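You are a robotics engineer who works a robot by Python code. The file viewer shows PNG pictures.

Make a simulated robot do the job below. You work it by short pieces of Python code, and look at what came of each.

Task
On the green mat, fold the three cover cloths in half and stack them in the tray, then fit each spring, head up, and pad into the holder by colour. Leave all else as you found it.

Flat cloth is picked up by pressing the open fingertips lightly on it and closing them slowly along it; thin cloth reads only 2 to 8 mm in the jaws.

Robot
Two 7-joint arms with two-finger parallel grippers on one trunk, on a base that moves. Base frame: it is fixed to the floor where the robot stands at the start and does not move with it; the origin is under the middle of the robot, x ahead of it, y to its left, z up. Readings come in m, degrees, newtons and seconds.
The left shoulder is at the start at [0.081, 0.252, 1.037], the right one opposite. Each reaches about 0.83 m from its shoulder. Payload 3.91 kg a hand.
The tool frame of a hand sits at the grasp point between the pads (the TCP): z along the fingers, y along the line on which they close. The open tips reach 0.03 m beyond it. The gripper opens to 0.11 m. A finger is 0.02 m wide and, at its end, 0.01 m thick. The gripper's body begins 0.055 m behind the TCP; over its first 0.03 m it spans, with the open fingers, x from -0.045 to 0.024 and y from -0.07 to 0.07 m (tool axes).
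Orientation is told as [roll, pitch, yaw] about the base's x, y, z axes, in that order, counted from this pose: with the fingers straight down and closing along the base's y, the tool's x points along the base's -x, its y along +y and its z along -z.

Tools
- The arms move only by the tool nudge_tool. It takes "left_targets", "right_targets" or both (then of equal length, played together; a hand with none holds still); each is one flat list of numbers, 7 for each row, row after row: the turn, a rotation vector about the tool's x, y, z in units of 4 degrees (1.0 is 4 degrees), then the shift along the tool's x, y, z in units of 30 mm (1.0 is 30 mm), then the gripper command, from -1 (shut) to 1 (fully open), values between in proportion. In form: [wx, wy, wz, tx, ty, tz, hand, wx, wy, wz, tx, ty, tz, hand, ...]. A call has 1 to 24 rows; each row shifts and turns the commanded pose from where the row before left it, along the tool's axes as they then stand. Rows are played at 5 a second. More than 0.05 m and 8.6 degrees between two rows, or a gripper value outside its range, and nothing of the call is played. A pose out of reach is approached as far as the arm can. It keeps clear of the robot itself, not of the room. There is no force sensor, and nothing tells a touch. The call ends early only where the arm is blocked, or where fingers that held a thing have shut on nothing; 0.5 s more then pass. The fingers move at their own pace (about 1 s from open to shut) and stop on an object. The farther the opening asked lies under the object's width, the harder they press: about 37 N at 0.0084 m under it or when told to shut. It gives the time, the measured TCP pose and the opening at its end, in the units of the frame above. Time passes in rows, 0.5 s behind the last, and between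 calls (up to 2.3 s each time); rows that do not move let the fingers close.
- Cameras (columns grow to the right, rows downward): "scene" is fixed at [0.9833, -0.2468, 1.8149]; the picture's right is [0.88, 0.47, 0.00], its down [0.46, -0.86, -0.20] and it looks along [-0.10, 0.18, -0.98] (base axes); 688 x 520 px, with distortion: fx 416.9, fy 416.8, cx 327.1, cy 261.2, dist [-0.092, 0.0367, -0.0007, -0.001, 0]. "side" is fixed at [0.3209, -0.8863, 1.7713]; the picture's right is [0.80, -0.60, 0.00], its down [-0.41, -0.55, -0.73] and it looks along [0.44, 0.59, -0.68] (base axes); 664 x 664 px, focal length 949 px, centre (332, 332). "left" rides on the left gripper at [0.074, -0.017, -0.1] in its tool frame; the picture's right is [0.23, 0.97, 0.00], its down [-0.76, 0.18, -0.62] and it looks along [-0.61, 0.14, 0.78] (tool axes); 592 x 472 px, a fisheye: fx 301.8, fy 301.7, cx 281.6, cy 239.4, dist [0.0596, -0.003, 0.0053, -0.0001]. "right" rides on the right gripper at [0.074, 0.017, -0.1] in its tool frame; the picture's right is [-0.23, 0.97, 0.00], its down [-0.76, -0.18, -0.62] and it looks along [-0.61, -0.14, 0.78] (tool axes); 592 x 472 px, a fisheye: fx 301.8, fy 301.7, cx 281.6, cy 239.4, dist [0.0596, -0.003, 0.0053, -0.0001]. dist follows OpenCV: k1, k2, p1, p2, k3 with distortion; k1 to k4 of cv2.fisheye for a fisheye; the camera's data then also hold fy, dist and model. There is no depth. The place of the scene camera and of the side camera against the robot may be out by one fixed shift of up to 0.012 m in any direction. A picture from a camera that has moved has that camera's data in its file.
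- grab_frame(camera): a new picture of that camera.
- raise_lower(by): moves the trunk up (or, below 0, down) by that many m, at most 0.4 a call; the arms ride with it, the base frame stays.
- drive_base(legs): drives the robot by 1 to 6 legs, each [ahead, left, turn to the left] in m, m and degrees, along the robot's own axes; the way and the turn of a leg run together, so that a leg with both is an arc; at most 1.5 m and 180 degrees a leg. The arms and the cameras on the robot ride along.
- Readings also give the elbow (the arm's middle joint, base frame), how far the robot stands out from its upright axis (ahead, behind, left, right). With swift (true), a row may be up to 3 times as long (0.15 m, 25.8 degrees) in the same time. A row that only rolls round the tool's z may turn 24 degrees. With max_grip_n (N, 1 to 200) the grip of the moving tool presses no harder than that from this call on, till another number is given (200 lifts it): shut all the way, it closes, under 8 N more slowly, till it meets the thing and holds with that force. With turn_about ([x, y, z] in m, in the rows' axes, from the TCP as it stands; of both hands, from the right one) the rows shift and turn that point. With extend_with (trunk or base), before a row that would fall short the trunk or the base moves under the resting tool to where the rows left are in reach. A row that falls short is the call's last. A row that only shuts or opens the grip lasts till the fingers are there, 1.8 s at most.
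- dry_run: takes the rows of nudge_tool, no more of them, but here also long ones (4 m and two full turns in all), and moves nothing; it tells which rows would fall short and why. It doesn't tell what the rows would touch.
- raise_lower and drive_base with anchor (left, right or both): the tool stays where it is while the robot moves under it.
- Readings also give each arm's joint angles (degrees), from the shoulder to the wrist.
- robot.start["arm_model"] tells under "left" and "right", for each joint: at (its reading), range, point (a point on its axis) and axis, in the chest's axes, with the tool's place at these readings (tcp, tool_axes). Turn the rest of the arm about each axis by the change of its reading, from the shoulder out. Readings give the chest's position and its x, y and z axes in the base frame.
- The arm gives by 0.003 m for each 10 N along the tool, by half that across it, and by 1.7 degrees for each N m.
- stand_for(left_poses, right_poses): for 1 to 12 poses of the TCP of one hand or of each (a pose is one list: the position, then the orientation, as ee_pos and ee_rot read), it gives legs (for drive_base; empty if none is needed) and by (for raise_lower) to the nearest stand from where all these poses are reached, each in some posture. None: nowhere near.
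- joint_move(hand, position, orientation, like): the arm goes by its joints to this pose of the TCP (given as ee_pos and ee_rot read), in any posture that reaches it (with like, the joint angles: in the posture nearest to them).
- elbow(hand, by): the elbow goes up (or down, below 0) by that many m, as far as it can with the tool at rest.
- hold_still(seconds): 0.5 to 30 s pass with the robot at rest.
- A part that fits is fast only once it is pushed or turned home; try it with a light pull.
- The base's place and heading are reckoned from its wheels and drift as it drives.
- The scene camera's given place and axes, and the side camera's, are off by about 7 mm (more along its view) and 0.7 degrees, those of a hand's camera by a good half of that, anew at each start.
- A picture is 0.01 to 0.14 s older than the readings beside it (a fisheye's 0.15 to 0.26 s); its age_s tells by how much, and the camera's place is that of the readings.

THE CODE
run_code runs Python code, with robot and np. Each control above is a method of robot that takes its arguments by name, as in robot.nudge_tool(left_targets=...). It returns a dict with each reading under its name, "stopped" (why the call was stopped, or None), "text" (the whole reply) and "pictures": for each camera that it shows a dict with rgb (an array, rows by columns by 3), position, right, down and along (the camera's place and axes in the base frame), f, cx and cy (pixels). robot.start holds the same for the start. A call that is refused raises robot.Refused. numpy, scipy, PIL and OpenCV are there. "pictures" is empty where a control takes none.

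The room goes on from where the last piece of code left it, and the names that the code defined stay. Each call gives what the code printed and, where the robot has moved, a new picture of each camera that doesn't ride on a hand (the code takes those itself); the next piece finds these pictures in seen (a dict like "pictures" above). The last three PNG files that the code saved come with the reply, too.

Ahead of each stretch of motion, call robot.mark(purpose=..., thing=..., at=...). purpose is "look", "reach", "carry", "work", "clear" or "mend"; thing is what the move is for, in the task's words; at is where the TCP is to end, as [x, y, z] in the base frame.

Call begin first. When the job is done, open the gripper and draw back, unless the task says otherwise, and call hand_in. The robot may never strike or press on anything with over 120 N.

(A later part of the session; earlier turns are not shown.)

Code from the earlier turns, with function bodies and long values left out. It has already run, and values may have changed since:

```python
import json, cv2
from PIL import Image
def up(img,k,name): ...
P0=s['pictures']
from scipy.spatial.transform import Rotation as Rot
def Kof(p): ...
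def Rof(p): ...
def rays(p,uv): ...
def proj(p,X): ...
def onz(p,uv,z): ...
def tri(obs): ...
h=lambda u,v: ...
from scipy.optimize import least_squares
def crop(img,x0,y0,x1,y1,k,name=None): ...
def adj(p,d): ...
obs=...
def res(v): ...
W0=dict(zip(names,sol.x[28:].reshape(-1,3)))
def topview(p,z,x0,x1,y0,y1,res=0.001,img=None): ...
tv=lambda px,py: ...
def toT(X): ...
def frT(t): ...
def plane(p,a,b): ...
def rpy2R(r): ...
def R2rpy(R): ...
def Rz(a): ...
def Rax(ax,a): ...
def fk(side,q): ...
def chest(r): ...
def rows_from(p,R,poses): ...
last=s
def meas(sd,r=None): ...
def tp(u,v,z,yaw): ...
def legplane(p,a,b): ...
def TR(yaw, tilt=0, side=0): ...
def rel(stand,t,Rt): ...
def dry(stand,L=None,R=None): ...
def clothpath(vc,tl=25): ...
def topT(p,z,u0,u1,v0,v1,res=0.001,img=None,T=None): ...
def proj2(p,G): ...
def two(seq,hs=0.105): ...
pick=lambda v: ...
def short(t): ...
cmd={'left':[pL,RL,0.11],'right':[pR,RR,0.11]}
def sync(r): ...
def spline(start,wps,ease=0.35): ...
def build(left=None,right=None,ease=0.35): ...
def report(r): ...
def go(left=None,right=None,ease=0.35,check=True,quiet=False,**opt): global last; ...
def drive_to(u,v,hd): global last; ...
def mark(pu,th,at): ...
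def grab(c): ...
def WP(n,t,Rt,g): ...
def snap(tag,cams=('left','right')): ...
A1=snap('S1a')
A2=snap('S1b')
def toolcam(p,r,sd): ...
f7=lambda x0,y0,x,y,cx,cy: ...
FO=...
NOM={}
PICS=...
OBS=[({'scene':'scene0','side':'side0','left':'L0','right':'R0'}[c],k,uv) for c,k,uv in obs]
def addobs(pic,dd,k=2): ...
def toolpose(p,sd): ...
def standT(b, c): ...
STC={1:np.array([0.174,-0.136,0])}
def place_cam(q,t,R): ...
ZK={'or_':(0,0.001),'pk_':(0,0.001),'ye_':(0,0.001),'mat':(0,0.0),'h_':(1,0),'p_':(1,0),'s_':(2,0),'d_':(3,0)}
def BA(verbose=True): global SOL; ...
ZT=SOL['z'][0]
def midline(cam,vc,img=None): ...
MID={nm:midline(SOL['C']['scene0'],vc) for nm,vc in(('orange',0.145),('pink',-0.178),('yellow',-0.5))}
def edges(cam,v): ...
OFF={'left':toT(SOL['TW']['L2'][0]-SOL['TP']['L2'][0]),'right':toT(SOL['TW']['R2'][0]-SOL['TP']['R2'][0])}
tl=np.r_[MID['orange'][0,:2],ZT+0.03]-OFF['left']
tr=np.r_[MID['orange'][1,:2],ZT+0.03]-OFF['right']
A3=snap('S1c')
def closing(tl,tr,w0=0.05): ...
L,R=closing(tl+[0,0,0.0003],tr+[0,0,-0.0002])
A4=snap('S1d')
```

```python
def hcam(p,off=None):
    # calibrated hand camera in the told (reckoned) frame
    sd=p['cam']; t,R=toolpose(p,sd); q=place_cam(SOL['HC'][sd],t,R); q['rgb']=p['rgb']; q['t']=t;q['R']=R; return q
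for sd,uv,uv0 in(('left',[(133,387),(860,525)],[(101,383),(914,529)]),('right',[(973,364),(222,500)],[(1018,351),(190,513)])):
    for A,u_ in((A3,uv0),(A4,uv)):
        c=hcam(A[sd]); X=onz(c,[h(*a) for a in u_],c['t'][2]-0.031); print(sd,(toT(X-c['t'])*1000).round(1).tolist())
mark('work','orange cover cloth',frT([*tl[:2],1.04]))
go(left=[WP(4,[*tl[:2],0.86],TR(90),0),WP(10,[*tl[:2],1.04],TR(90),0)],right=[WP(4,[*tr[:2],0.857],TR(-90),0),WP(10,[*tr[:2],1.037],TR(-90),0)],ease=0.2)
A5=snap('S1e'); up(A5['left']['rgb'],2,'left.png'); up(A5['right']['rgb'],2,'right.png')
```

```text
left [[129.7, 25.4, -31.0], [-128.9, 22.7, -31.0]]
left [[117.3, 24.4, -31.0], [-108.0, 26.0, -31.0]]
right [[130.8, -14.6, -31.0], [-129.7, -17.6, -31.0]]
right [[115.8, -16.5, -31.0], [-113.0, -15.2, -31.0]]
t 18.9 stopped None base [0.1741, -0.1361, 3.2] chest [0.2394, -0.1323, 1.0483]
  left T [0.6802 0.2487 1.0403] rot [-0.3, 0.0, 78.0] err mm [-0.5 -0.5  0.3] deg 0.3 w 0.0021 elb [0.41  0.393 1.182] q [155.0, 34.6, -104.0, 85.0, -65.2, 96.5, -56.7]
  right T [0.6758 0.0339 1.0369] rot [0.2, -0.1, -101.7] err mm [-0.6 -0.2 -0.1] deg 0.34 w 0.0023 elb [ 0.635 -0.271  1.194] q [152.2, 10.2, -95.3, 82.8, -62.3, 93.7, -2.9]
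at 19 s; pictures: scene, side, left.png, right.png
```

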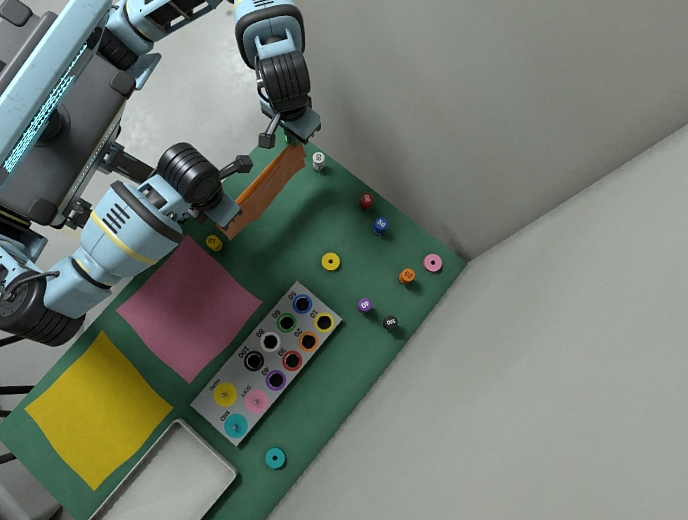

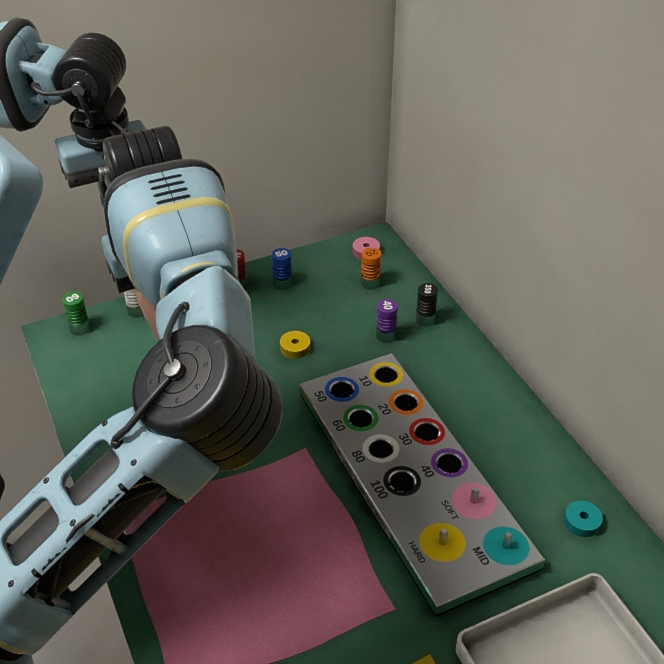

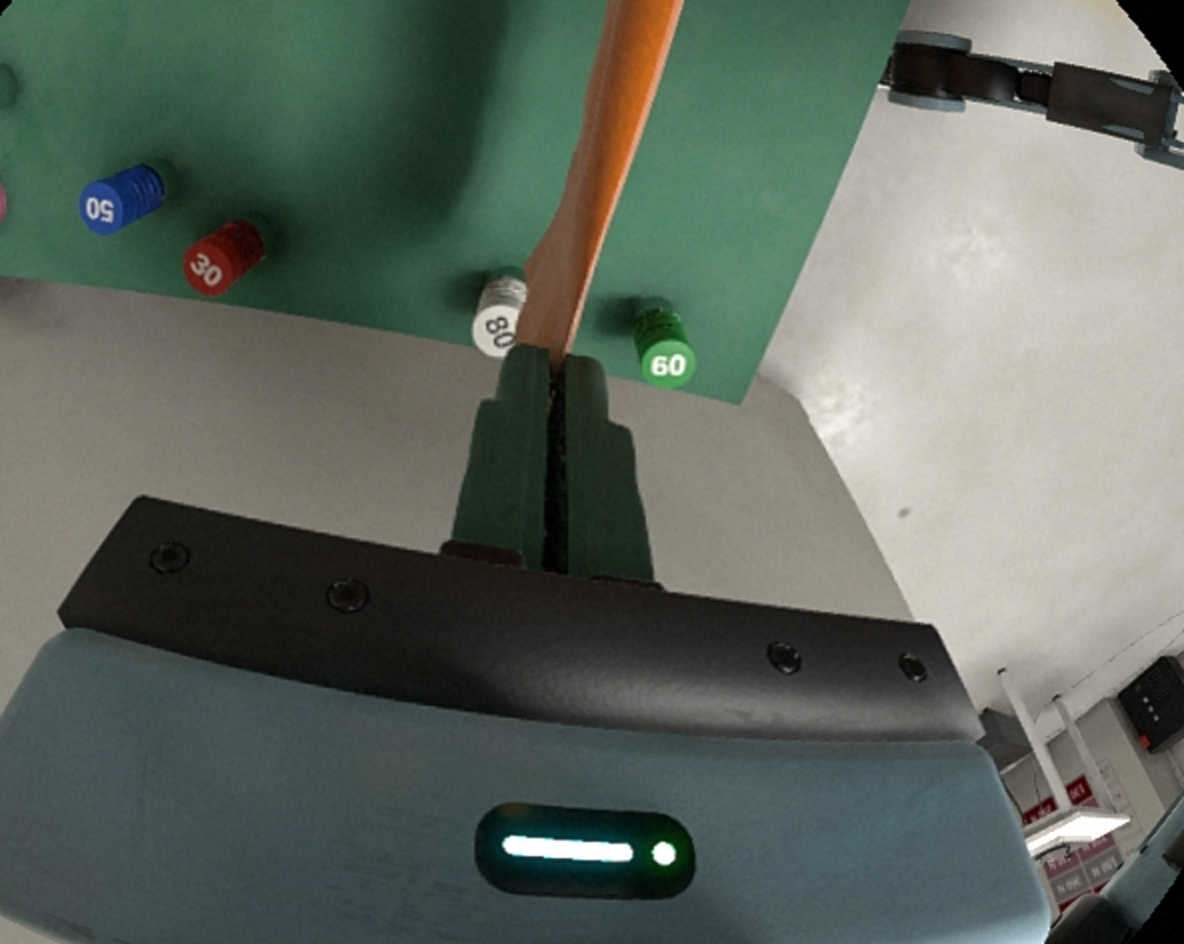

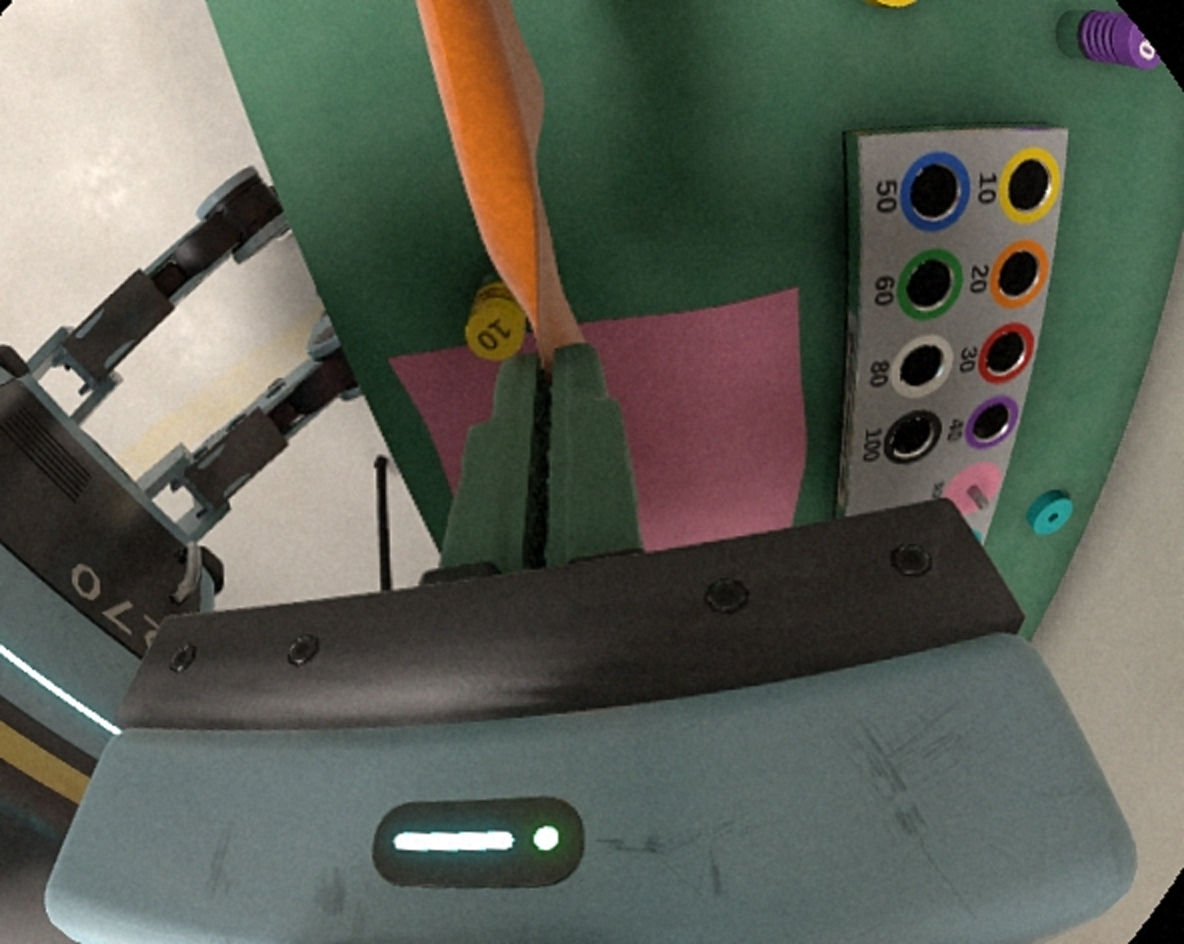

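```python
def dry2(stand,L=None,R=None):
    x,y,a=last['robot x, y, heading']; Q=Rz(a); kw={}
    for sd,W in(('left',L),('right',R)):
        if W:
            ps=[]
            for t,Rt in W:
                p,Rr=rel(stand,t,Rt); ps.append((Q@p+[x,y,0],Q@Rr,cmd[sd][2]))
            kw[sd+'_targets']=rows_from(cmd[sd][0],cmd[sd][1],ps)
    return short(robot.dry_run(**kw)['text'])
place=[(0.99,-0.53,1.0,20),(1.01,-0.53,0.95,22),(0.95,-0.53,0.90,28),(0.88,-0.53,0.845,35),(0.85,-0.53,0.92,25)]
for st in[(0.35,-0.31,-10),(0.35,-0.31,-15),(0.34,-0.30,-13),(0.33,-0.31,-12),(0.35,-0.29,-15)]:
    print(st,dry2(st,*two(place+pick(-0.5)+place,0.108)))
```

```text
(0.35, -0.31, -10) OK
(0.35, -0.31, -15) OK
(0.34, -0.3, -13) OK
(0.33, -0.31, -12) OK
(0.35, -0.29, -15) OK
at 20 s; pictures: scene, side
```

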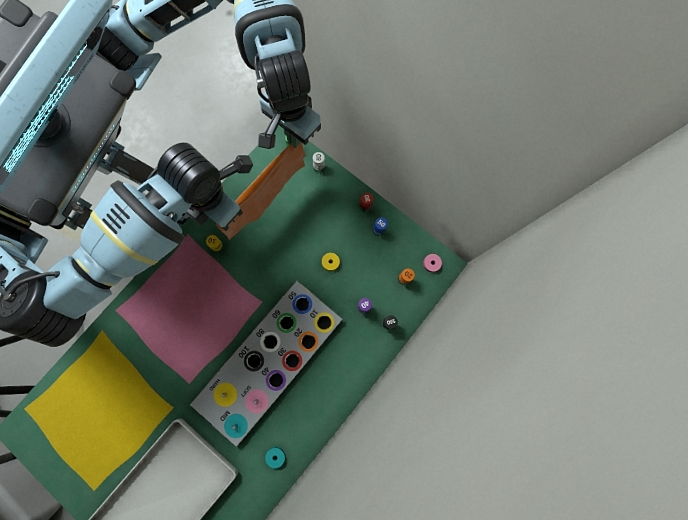

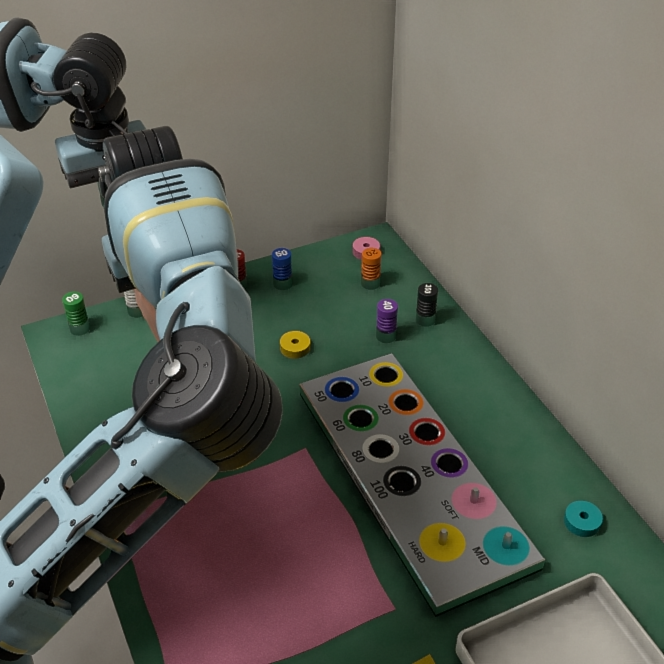

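```python
mark('carry','orange cover cloth',frT([0.99,-0.42,1.0]))
r=drive_to(0.345,-0.30,-11)
B1=snap('STa'); up(B1['left']['rgb'],2,'left.png'); up(B1['right']['rgb'],2,'right.png'); print(r['stands out'])
```

```text
leg [ 0.14 -0.21] -26.2
t 23.0 stopped None base [0.2717, -0.3675, -22.5] chest [0.3367, -0.3883, 1.0482]
  left T [ 0.9302 -0.1962  1.0405] rot [-0.2, 0.0, 52.3] err mm [0. 0. 0.] deg 0.0 w 0.0021 elb [0.75  0.049 1.182] q [155.0, 34.5, -104.0, 84.8, -65.1, 96.6, -56.7]
  right T [ 0.8323 -0.3879  1.037 ] rot [0.2, -0.1, -127.4] err mm [0. 0. 0.] deg 0.0 w 0.0023 elb [ 0.664 -0.644  1.194] q [152.2, 10.2, -95.3, 82.8, -62.4, 93.6, -2.9]
stand [ 0.3419 -0.3033  0.    ] -10.55
[0.62, 0.32, 0.5, 0.35]
at 23 s; pictures: scene, side, left.png, right.png
```

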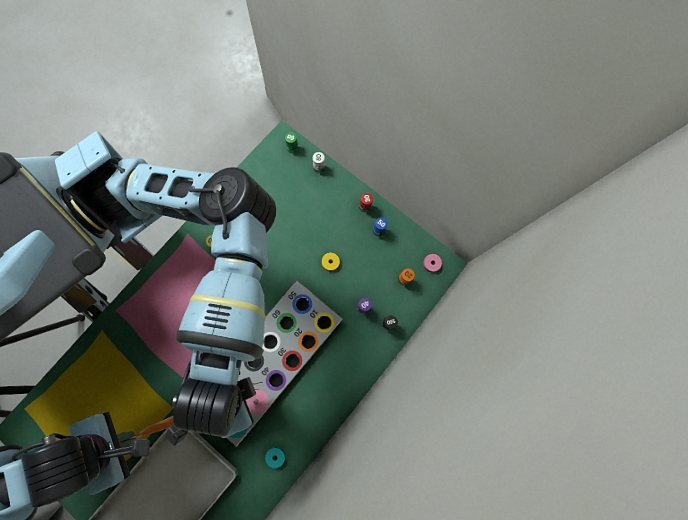

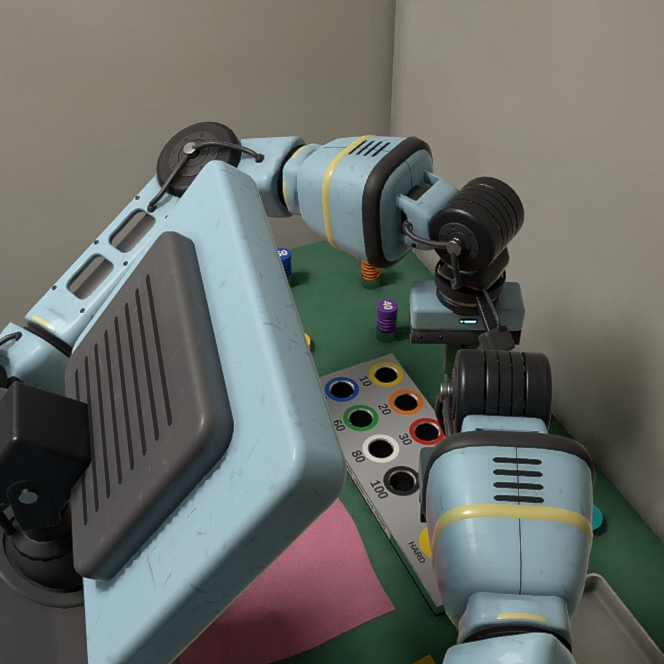

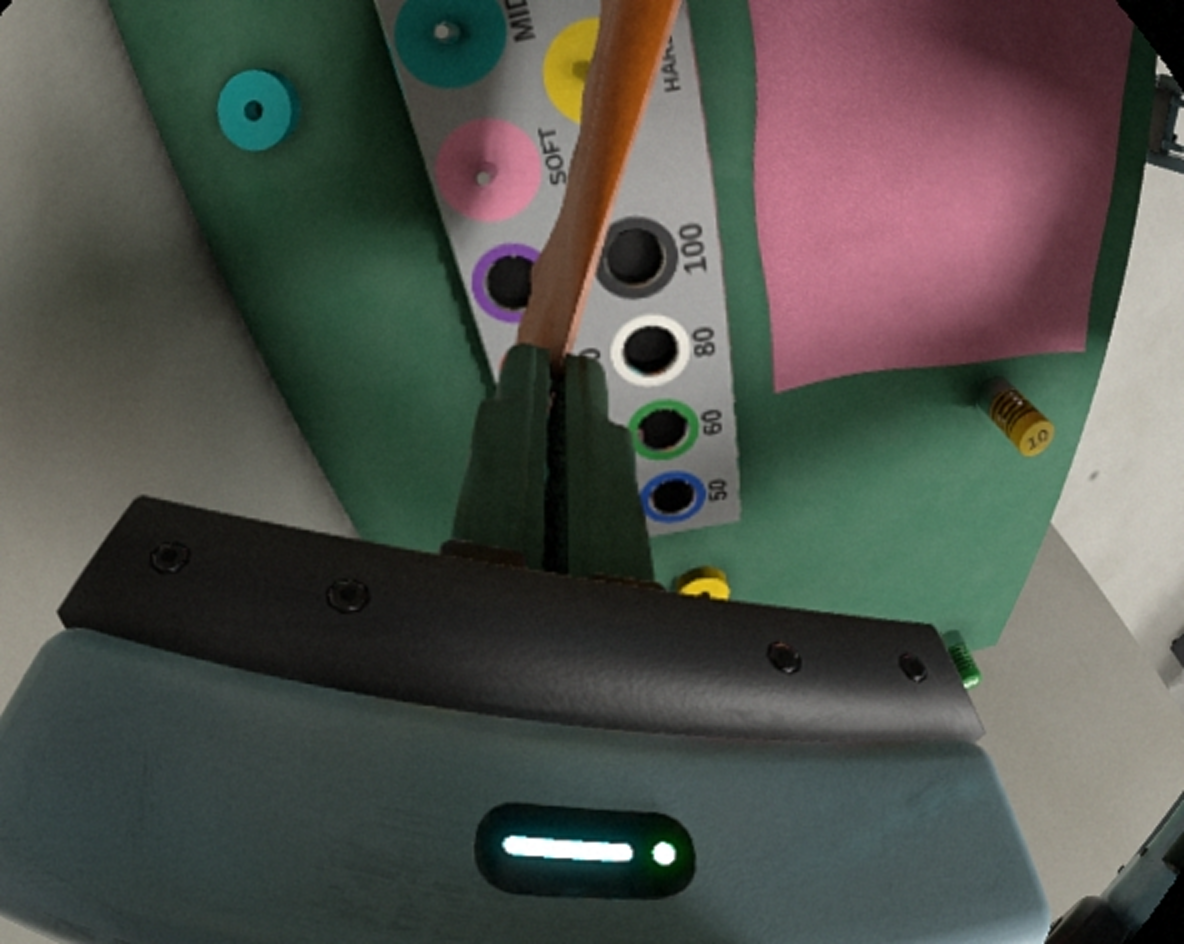

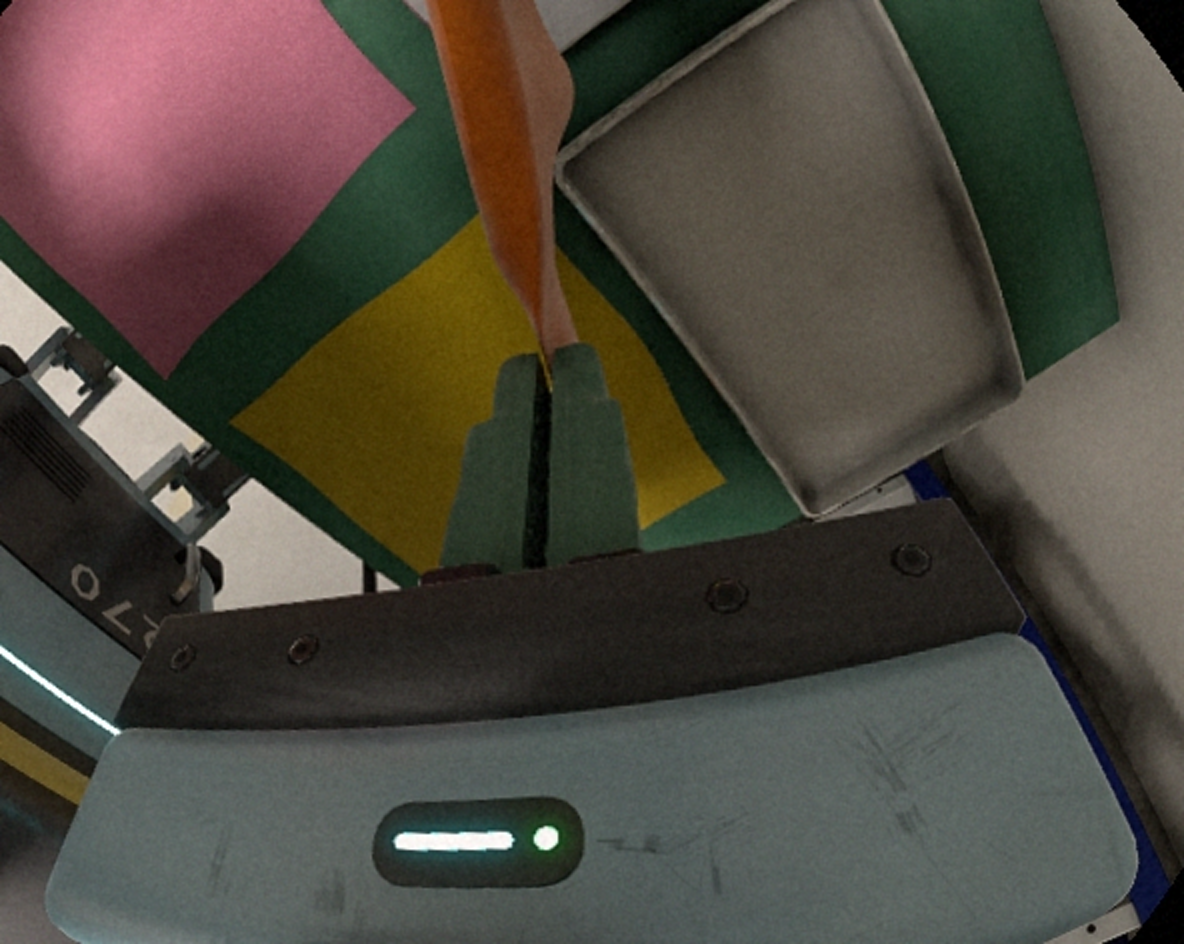

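```python
PICS['L5']=dict(p=A5['left'],cam='left',st=1);PICS['R5']=dict(p=A5['right'],cam='right',st=1)
PICS['L6']=dict(p=B1['left'],cam='left',st=2);PICS['R6']=dict(p=B1['right'],cam='right',st=2); STC[2]=np.array([0.272,-0.3675,0])
addobs('L5',{'matNL':(741,404),'s_green':(668,365),'s_white':(498,331),'s_red':(206,270),'s_blue':(101,210)})
addobs('R5',{'pk_NL':(389,357),'pk_FL':(798,288),'h_blue':(935,191),'h_green':(930,284),'h_white':(922,367),'h_black':(912,436),'h_yel':(1029,185),'h_or':(1019,273),'h_red':(1005,353),'h_pur':(991,422),'d_teal':(1053,516),'s_yel':(493,334)})
addobs('L6',{'d_teal':(253,110),'p_mid':(450,33),'p_soft':(488,169),'h_black':(636,257),'h_white':(650,351),'h_green':(663,430),'h_blue':(673,496),'pk_FL':(775,392),'pk_NL':(1086,351),'s_yel':(1036,437),'matNL':(997,645)})
addobs('R6',{'pk_FR':(416,108),'pk_NR':(167,380),'ye_NL':(229,423),'ye_FR':(726,482)})
BA()
c=SOL['C']['R6']
for z in (0.022,0.026,0.030):
    print(z,toT(onz(c,[h(553,160),h(810,521),h(1028,392),h(790,0),h(880,0),h(680,338),h(965,190)],SOL['z'][0]+z))[:,:2].round(3).tolist())
    print('  scene',toT(onz(SOL['C']['scene0'],[h(355,836),h(478,946),h(178,1036),h(405,1036)],SOL['z'][0]+z))[:,:2].round(3).tolist())
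    print('  side',toT(onz(SOL['C']['side0'],[h(908,1272),h(1196,1143),h(1326,1300)],SOL['z'][0]+z))[:,:2].round(3).tolist())
print('matFR',toT(onz(c,[h(1119,321)],SOL['z'][0])))
c=dict(c);c['rgb']=(255*(B1['right']['rgb']/255.)**0.7).astype(np.uint8)
im,us,vs=topT(c,SOL['z'][0]+0.026,0.8,1.08,-0.74,-0.34,res=0.0004)
im=im.copy()
for u in np.arange(0.82,1.08,0.02): cv2.putText(im,f'{u:.2f}-',(0,int((1.08-u)/0.0004)+4),0,0.45,(255,255,255),1)
for v in np.arange(-0.72,-0.34,0.02): x=int((-0.34-v)/0.0004); cv2.line(im,(x,0),(x,15),(255,255,255)); cv2.putText(im,f'{-v:.2f}',(x-15,30),0,0.45,(255,255,255),1)
Image.fromarray(im).save('c1.png')
```

```text
cost 72.1 n 450 z [0.7981 0.0224 0.0609 0.013 ] a [0.0095]
fix [[ -2.54   6.09  -5.49   0.19   0.29  -0.36]
 [  5.13   4.13 -15.22   0.2   -0.04  -0.27]] 
hand [[-1.18  2.75 -1.13 -0.29  0.11 -0.26]
 [-1.39  1.9  -2.21 -0.   -0.17 -0.12]] 
arm [[-2.1  1.2 -0.9]
 [ 1.9 -1.8  1.9]] 
st [[ 0.05 -1.75  0.22]
 [-1.03  0.81 -0.29]]
L0 true-told mm [-2.2  0.7 -1.5] rot [0.01 0.15 0.14] tip h 0.2029 rms 0.31
R0 true-told mm [ 2.1 -1.5  2.8] rot [-0.09 -0.11 -0.07] tip h 0.1714 rms 0.39
L1 true-told mm [-3.9  0.3 -0.9] rot [-0.04  0.36  0.44] tip h 0.2034 rms 0.29
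R1 true-told mm [ 2.1 -2.   2.5] rot [-0.06 -0.11  0.07] tip h 0.1709 rms 0.37
L2 true-told mm [-2.9  0.8 -0.8] rot [0.13 0.19 0.01] tip h 0.0707 rms 0.31
R2 true-told mm [ 3.5 -0.9  1.7] rot [ 0.08 -0.17  0.38] tip h 0.0734 rms 0.29
L5 true-told mm [-4.4  1.2 -0.6] rot [0.17 0.06 0.2 ] tip h 0.2114 rms 0.27
R5 true-told mm [ 3.1 -1.   1.7] rot [ 0.01 -0.06  0.13] tip h 0.2109 rms 0.27
L6 true-told mm [-2.6 -1.5 -0.8] rot [ 0.01 -0.07 -0.29] tip h 0.2117 rms 0.31
R6 true-told mm [ 0.3 -3.4  1.6] rot [-0.08 -0.08 -0.3 ] tip h 0.2103 rms 0.21
0.022 [[0.847, -0.372], [0.841, -0.687], [1.033, -0.686], [0.99, -0.376], [1.033, -0.399], [0.841, -0.497], [1.032, -0.517]]
  scene [[0.843, -0.374], [1.03, -0.37], [0.839, -0.666], [1.032, -0.495]]
  side [[0.843, -0.372], [1.032, -0.372], [1.036, -0.481]]
0.026 [[0.847, -0.372], [0.842, -0.683], [1.032, -0.682], [0.989, -0.375], [1.031, -0.398], [0.841, -0.495], [1.03, -0.514]]
  scene [[0.844, -0.373], [1.03, -0.369], [0.84, -0.663], [1.032, -0.493]]
  side [[0.841, -0.374], [1.03, -0.374], [1.034, -0.482]]
0.03 [[0.847, -0.372], [0.842, -0.678], [1.03, -0.678], [0.988, -0.375], [1.029, -0.397], [0.842, -0.493], [1.028, -0.512]]
  scene [[0.844, -0.371], [1.03, -0.368], [0.84, -0.661], [1.032, -0.492]]
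  side [[0.84, -0.376], [1.028, -0.376], [1.032, -0.483]]
matFR [[ 1.13982983 -0.69880808  0.79809421]]
at 23 s; pictures: c1.png
```

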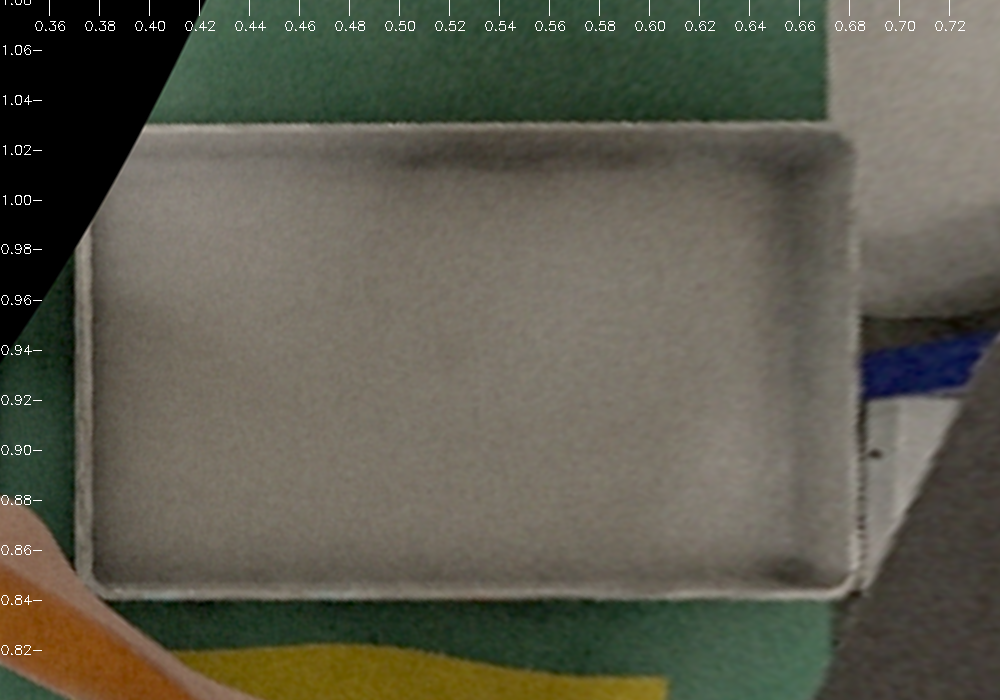

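```python
ZT=SOL['z'][0]
OFF={'left':np.array([-0.0026,-0.0015,-0.0012]),'right':np.array([0.0003,-0.0034,0.0018])}
def tipWP(sd,n,u,v,hh,tilt,g,yaw=0):
    Rt=Rz(yaw)@TR(90 if sd=='left' else -90,tilt); t=np.array([u,v,ZT+hh])-0.03*Rt[:,2]-OFF[sd]; return WP(n,t,Rt,g)
def pair(seq,hs):
    L=[];R=[]
    for w in seq:
        n,u,v,hh,tilt,g=w[:6]; yaw=w[6] if len(w)>6 else 0; d=hs*np.array([-np.sin(np.radians(yaw)),np.cos(np.radians(yaw))])
        L.append(tipWP('left',n,u+d[0],v+d[1],hh,tilt,g,yaw)); R.append(tipWP('right',n,u-d[0],v-d[1],hh,tilt,g,yaw))
    return dict(left=L,right=R)
HS=0.1080; VT=-0.530
mark('carry','orange cover cloth',frT([1.0,VT+HS,0.975]))
go(**pair([(8,0.965,-0.46,0.195,10,0,-9),(8,1.011,VT,0.15,20,0)],HS),ease=0.2)
B2=snap('STb'); up(B2['left']['rgb'],2,'left.png'); up(B2['right']['rgb'],2,'right.png')
```

```text
t 26.9 stopped None base [0.2718, -0.3679, -22.5] chest [0.3368, -0.3893, 1.0488]
  left T [ 1.0033 -0.4228  0.9772] rot [-20.1, 0.3, 77.9] err mm [-0.  -2.3 -0.3] deg 0.35 w 0.0021 elb [ 0.771 -0.162  1.154] q [146.0, -1.9, -110.0, 54.3, -77.9, 78.0, -25.8]
  right T [ 1.001  -0.6352  0.9744] rot [19.9, 0.2, -102.0] err mm [ 0.6 -0.6 -0.1] deg 0.23 w 0.0023 elb [ 0.649 -0.743  1.12 ] q [140.0, 27.8, -99.2, 64.9, -85.0, 76.8, -63.3]
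at 27 s; pictures: scene, side, left.png, right.png
```

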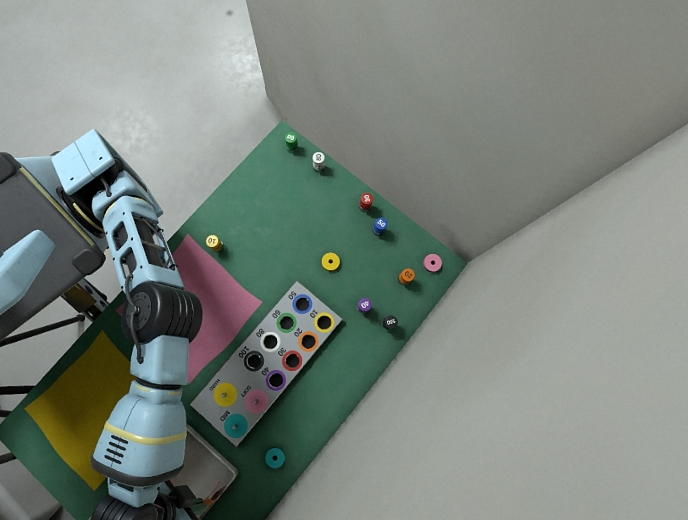

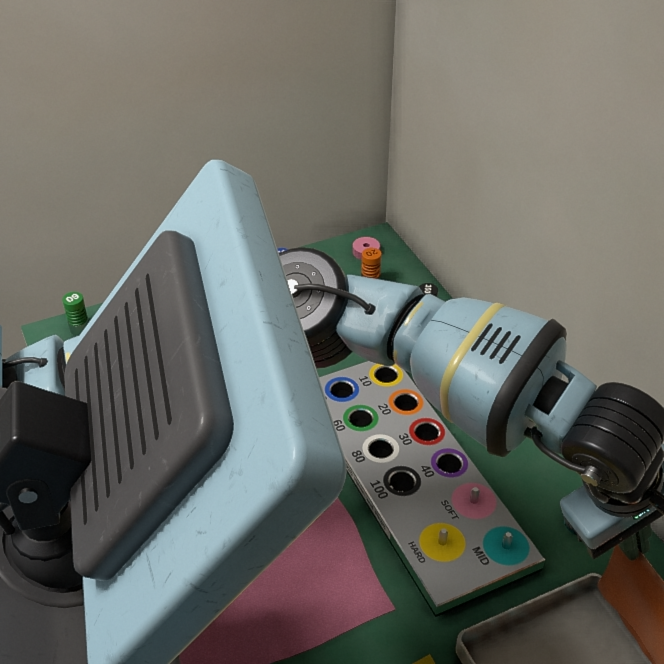

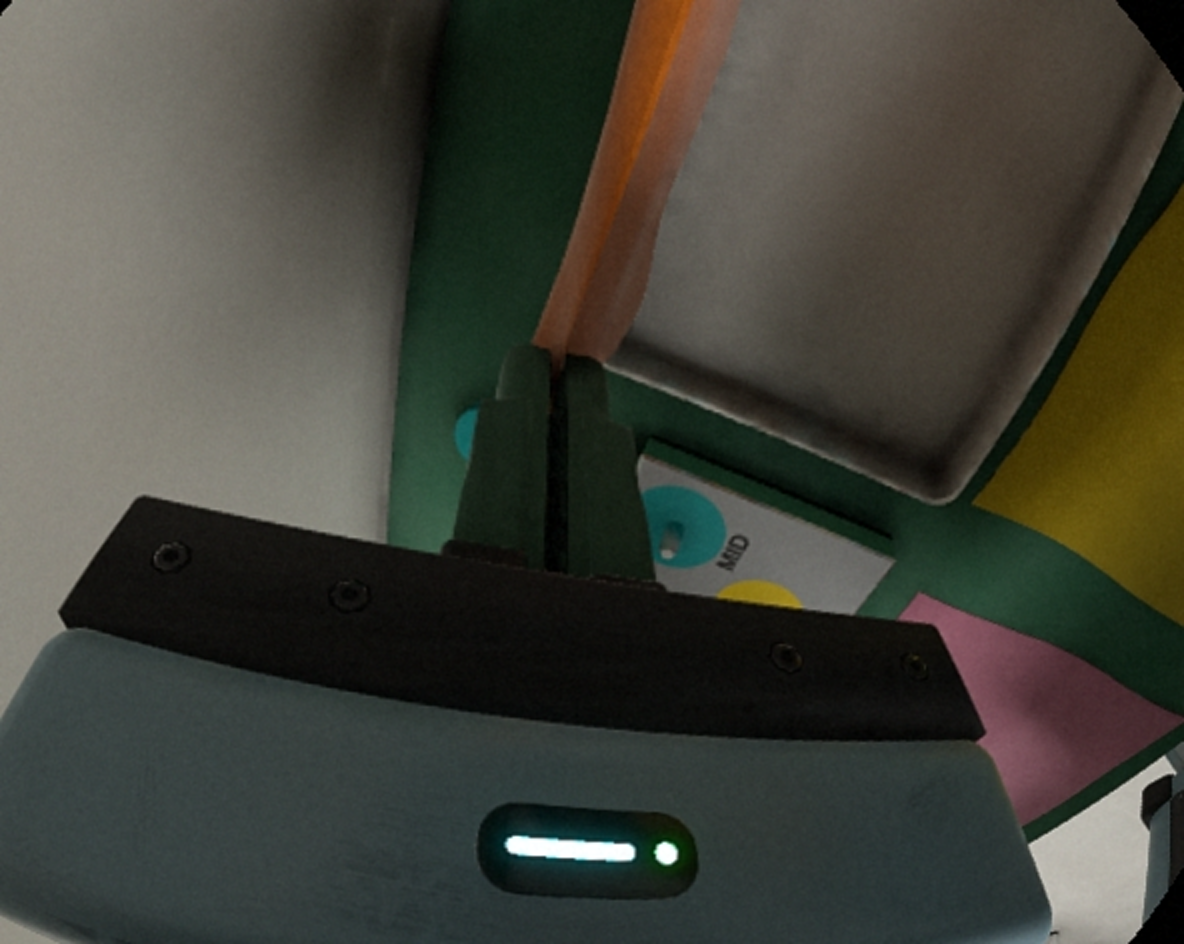

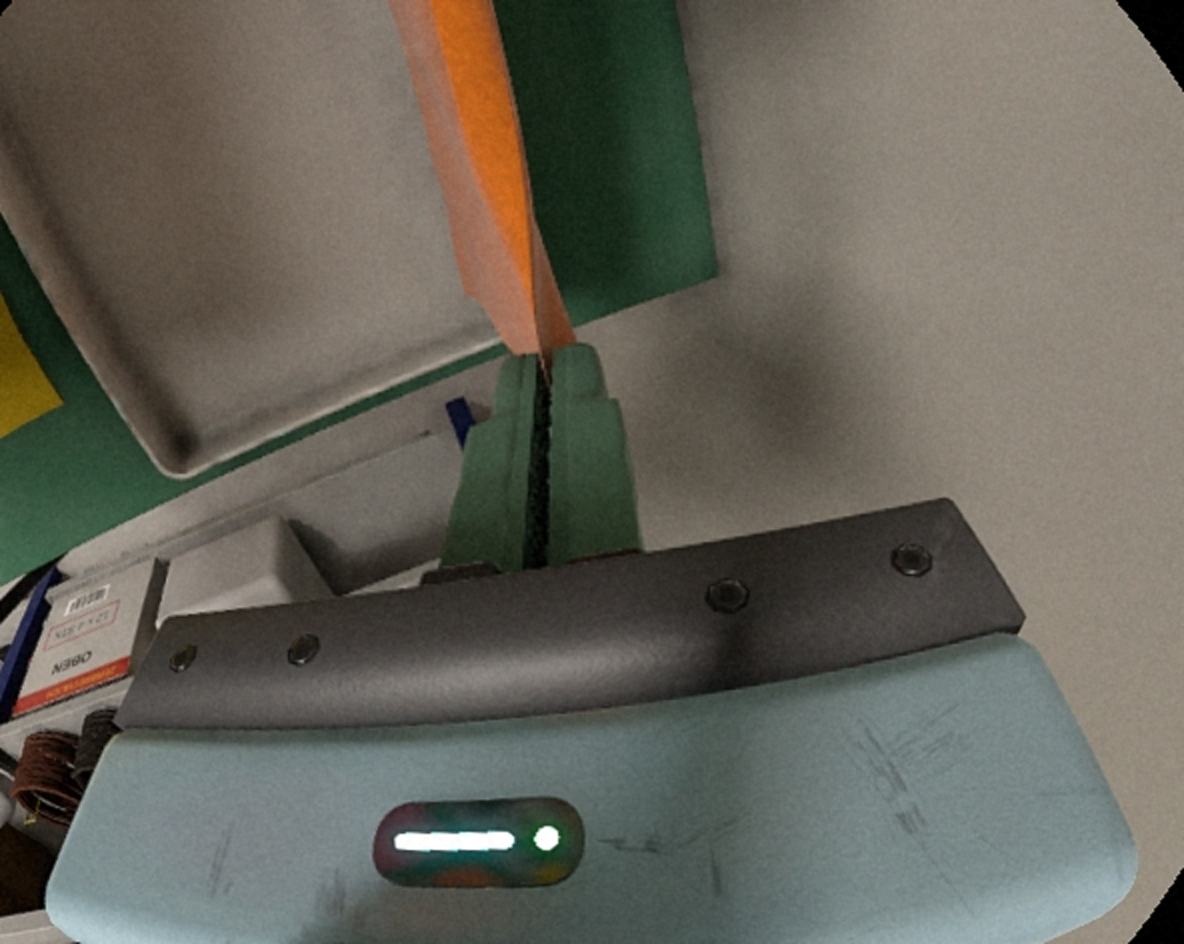

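```python
def wcam(p,st):
    q=hcam(p); sd=p['cam']; Q,b=standT(SOL['S'][st],STC[st]); t=Q@(q['t']+SOL['A'][0 if sd=='left' else 1])+b; R=Q@q['R']
    o=place_cam(SOL['HC'][sd],t,R); o['rgb']=p['rgb']; o['t']=t;o['R']=R; return o
def fixcam(c):
    o=dict(SOL['C'][c+'0']); o['rgb']=seen[c]['rgb']; return o
cl,cr=wcam(B2['left'],2),wcam(B2['right'],2)
for z in(0.02,0.03,0.04):
    print(z,'R near edge',toT(onz(cr,[h(465,292),h(440,170),h(390,0)],ZT+z))[:,:2].round(3).tolist(),'L near edge',toT(onz(cl,[h(632,328),h(665,205),h(742,0)],ZT+z))[:,:2].round(3).tolist())
print('tray chk',toT(onz(cl,[h(945,510)],ZT+.022)).round(3),toT(onz(cr,[h(172,484)],ZT+.022)).round(3),toT(onz(cl,[h(973,505),h(919,592)],ZT+.001)).round(4),toT(SOL['W']['ye_FL']).round(4),toT(SOL['W']['pk_FR']).round(4),toT(onz(cr,[h(63,402)],ZT+.001)).round(4),toT(SOL['W']['ye_FR']).round(4))
crop((255*(seen['side']['rgb']/255.)**0.7).astype(np.uint8),540,500,664,664,6,'c1.png');
```

```text
0.02 R near edge [[1.009, -0.651], [1.015, -0.597], [1.016, -0.525]] L near edge [[1.01, -0.395], [1.012, -0.453], [1.007, -0.541]]
0.03 R near edge [[1.008, -0.648], [1.014, -0.596], [1.015, -0.527]] L near edge [[1.009, -0.399], [1.011, -0.454], [1.006, -0.539]]
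0.04 R near edge [[1.007, -0.645], [1.012, -0.594], [1.014, -0.528]] L near edge [[1.007, -0.403], [1.01, -0.456], [1.005, -0.538]]
tray chk [[ 0.837 -0.372  0.82 ]] [[ 0.845 -0.68   0.82 ]] [[ 0.8138 -0.3708  0.7991]
 [ 0.807  -0.3073  0.7991]] [ 0.8167 -0.3711  0.7991] [ 0.8073 -0.3052  0.7989] [[ 0.8087 -0.6243  0.7991]] [ 0.8028 -0.6288  0.799 ]
at 27 s; pictures: c1.png
```

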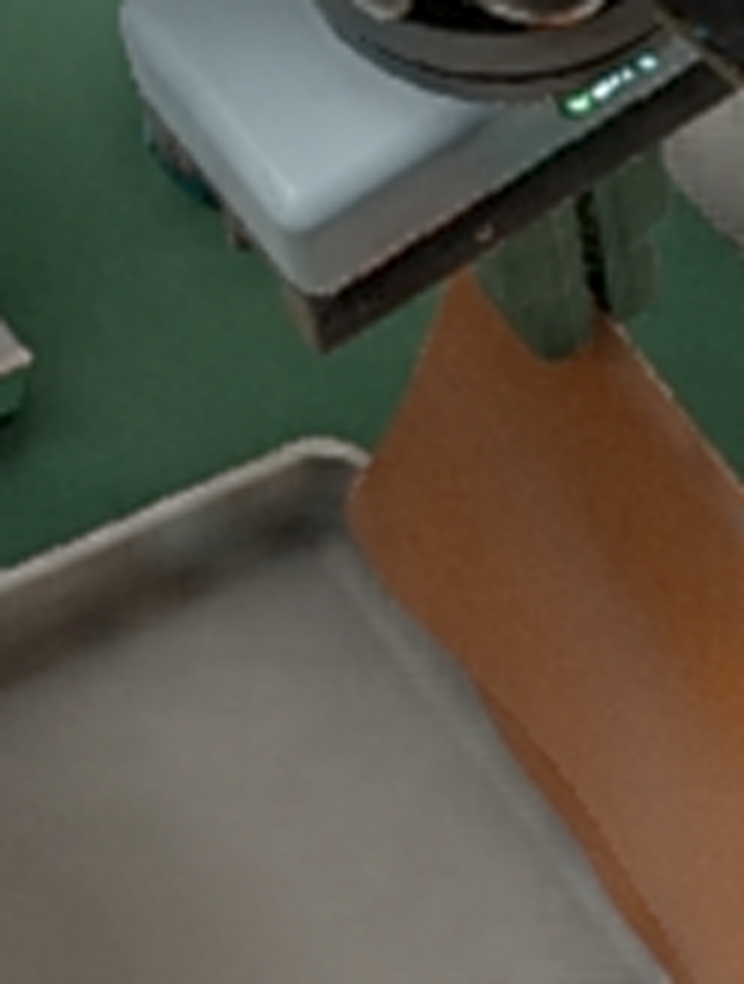

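```python
def laydown(dh=0,du=0,v=VT,hs=HS):
    return pair([(4,1.004+du,v,0.123+dh,22,0),(3,0.977+du,v,0.098+dh,24,0),(4,0.937+du,v,0.062+dh,27,0),(3,0.903+du,v,0.032+dh,30,0),(3,0.887+du,v,0.019+dh,31,0)],hs)
mark('carry','orange cover cloth',frT([0.872,VT+HS,0.843]))
go(**laydown(),ease=0.3)
B3=snap('STc'); up(B3['left']['rgb'],2,'left.png'); up(B3['right']['rgb'],2,'right.png')
```

```text
t 31.3 stopped None base [0.2718, -0.3679, -22.5] chest [0.3367, -0.3894, 1.0477]
  left T [ 0.8748 -0.4224  0.8439] rot [-31.0, -0.1, 77.7] err mm [ 0.7 -1.9 -0.1] deg 0.36 w 0.0021 elb [ 0.772 -0.154  1.158] q [147.7, -0.8, -121.2, 97.1, -100.5, 65.5, 21.0]
  right T [ 0.8719 -0.6354  0.8402] rot [31.2, 0.1, -101.7] err mm [ 0.6 -0.8 -0.8] deg 0.34 w 0.0023 elb [ 0.555 -0.845  1.065] q [133.2, 52.5, -107.8, 113.5, -115.7, 59.6, -30.8]
at 31 s; pictures: scene, side, left.png, right.png
```

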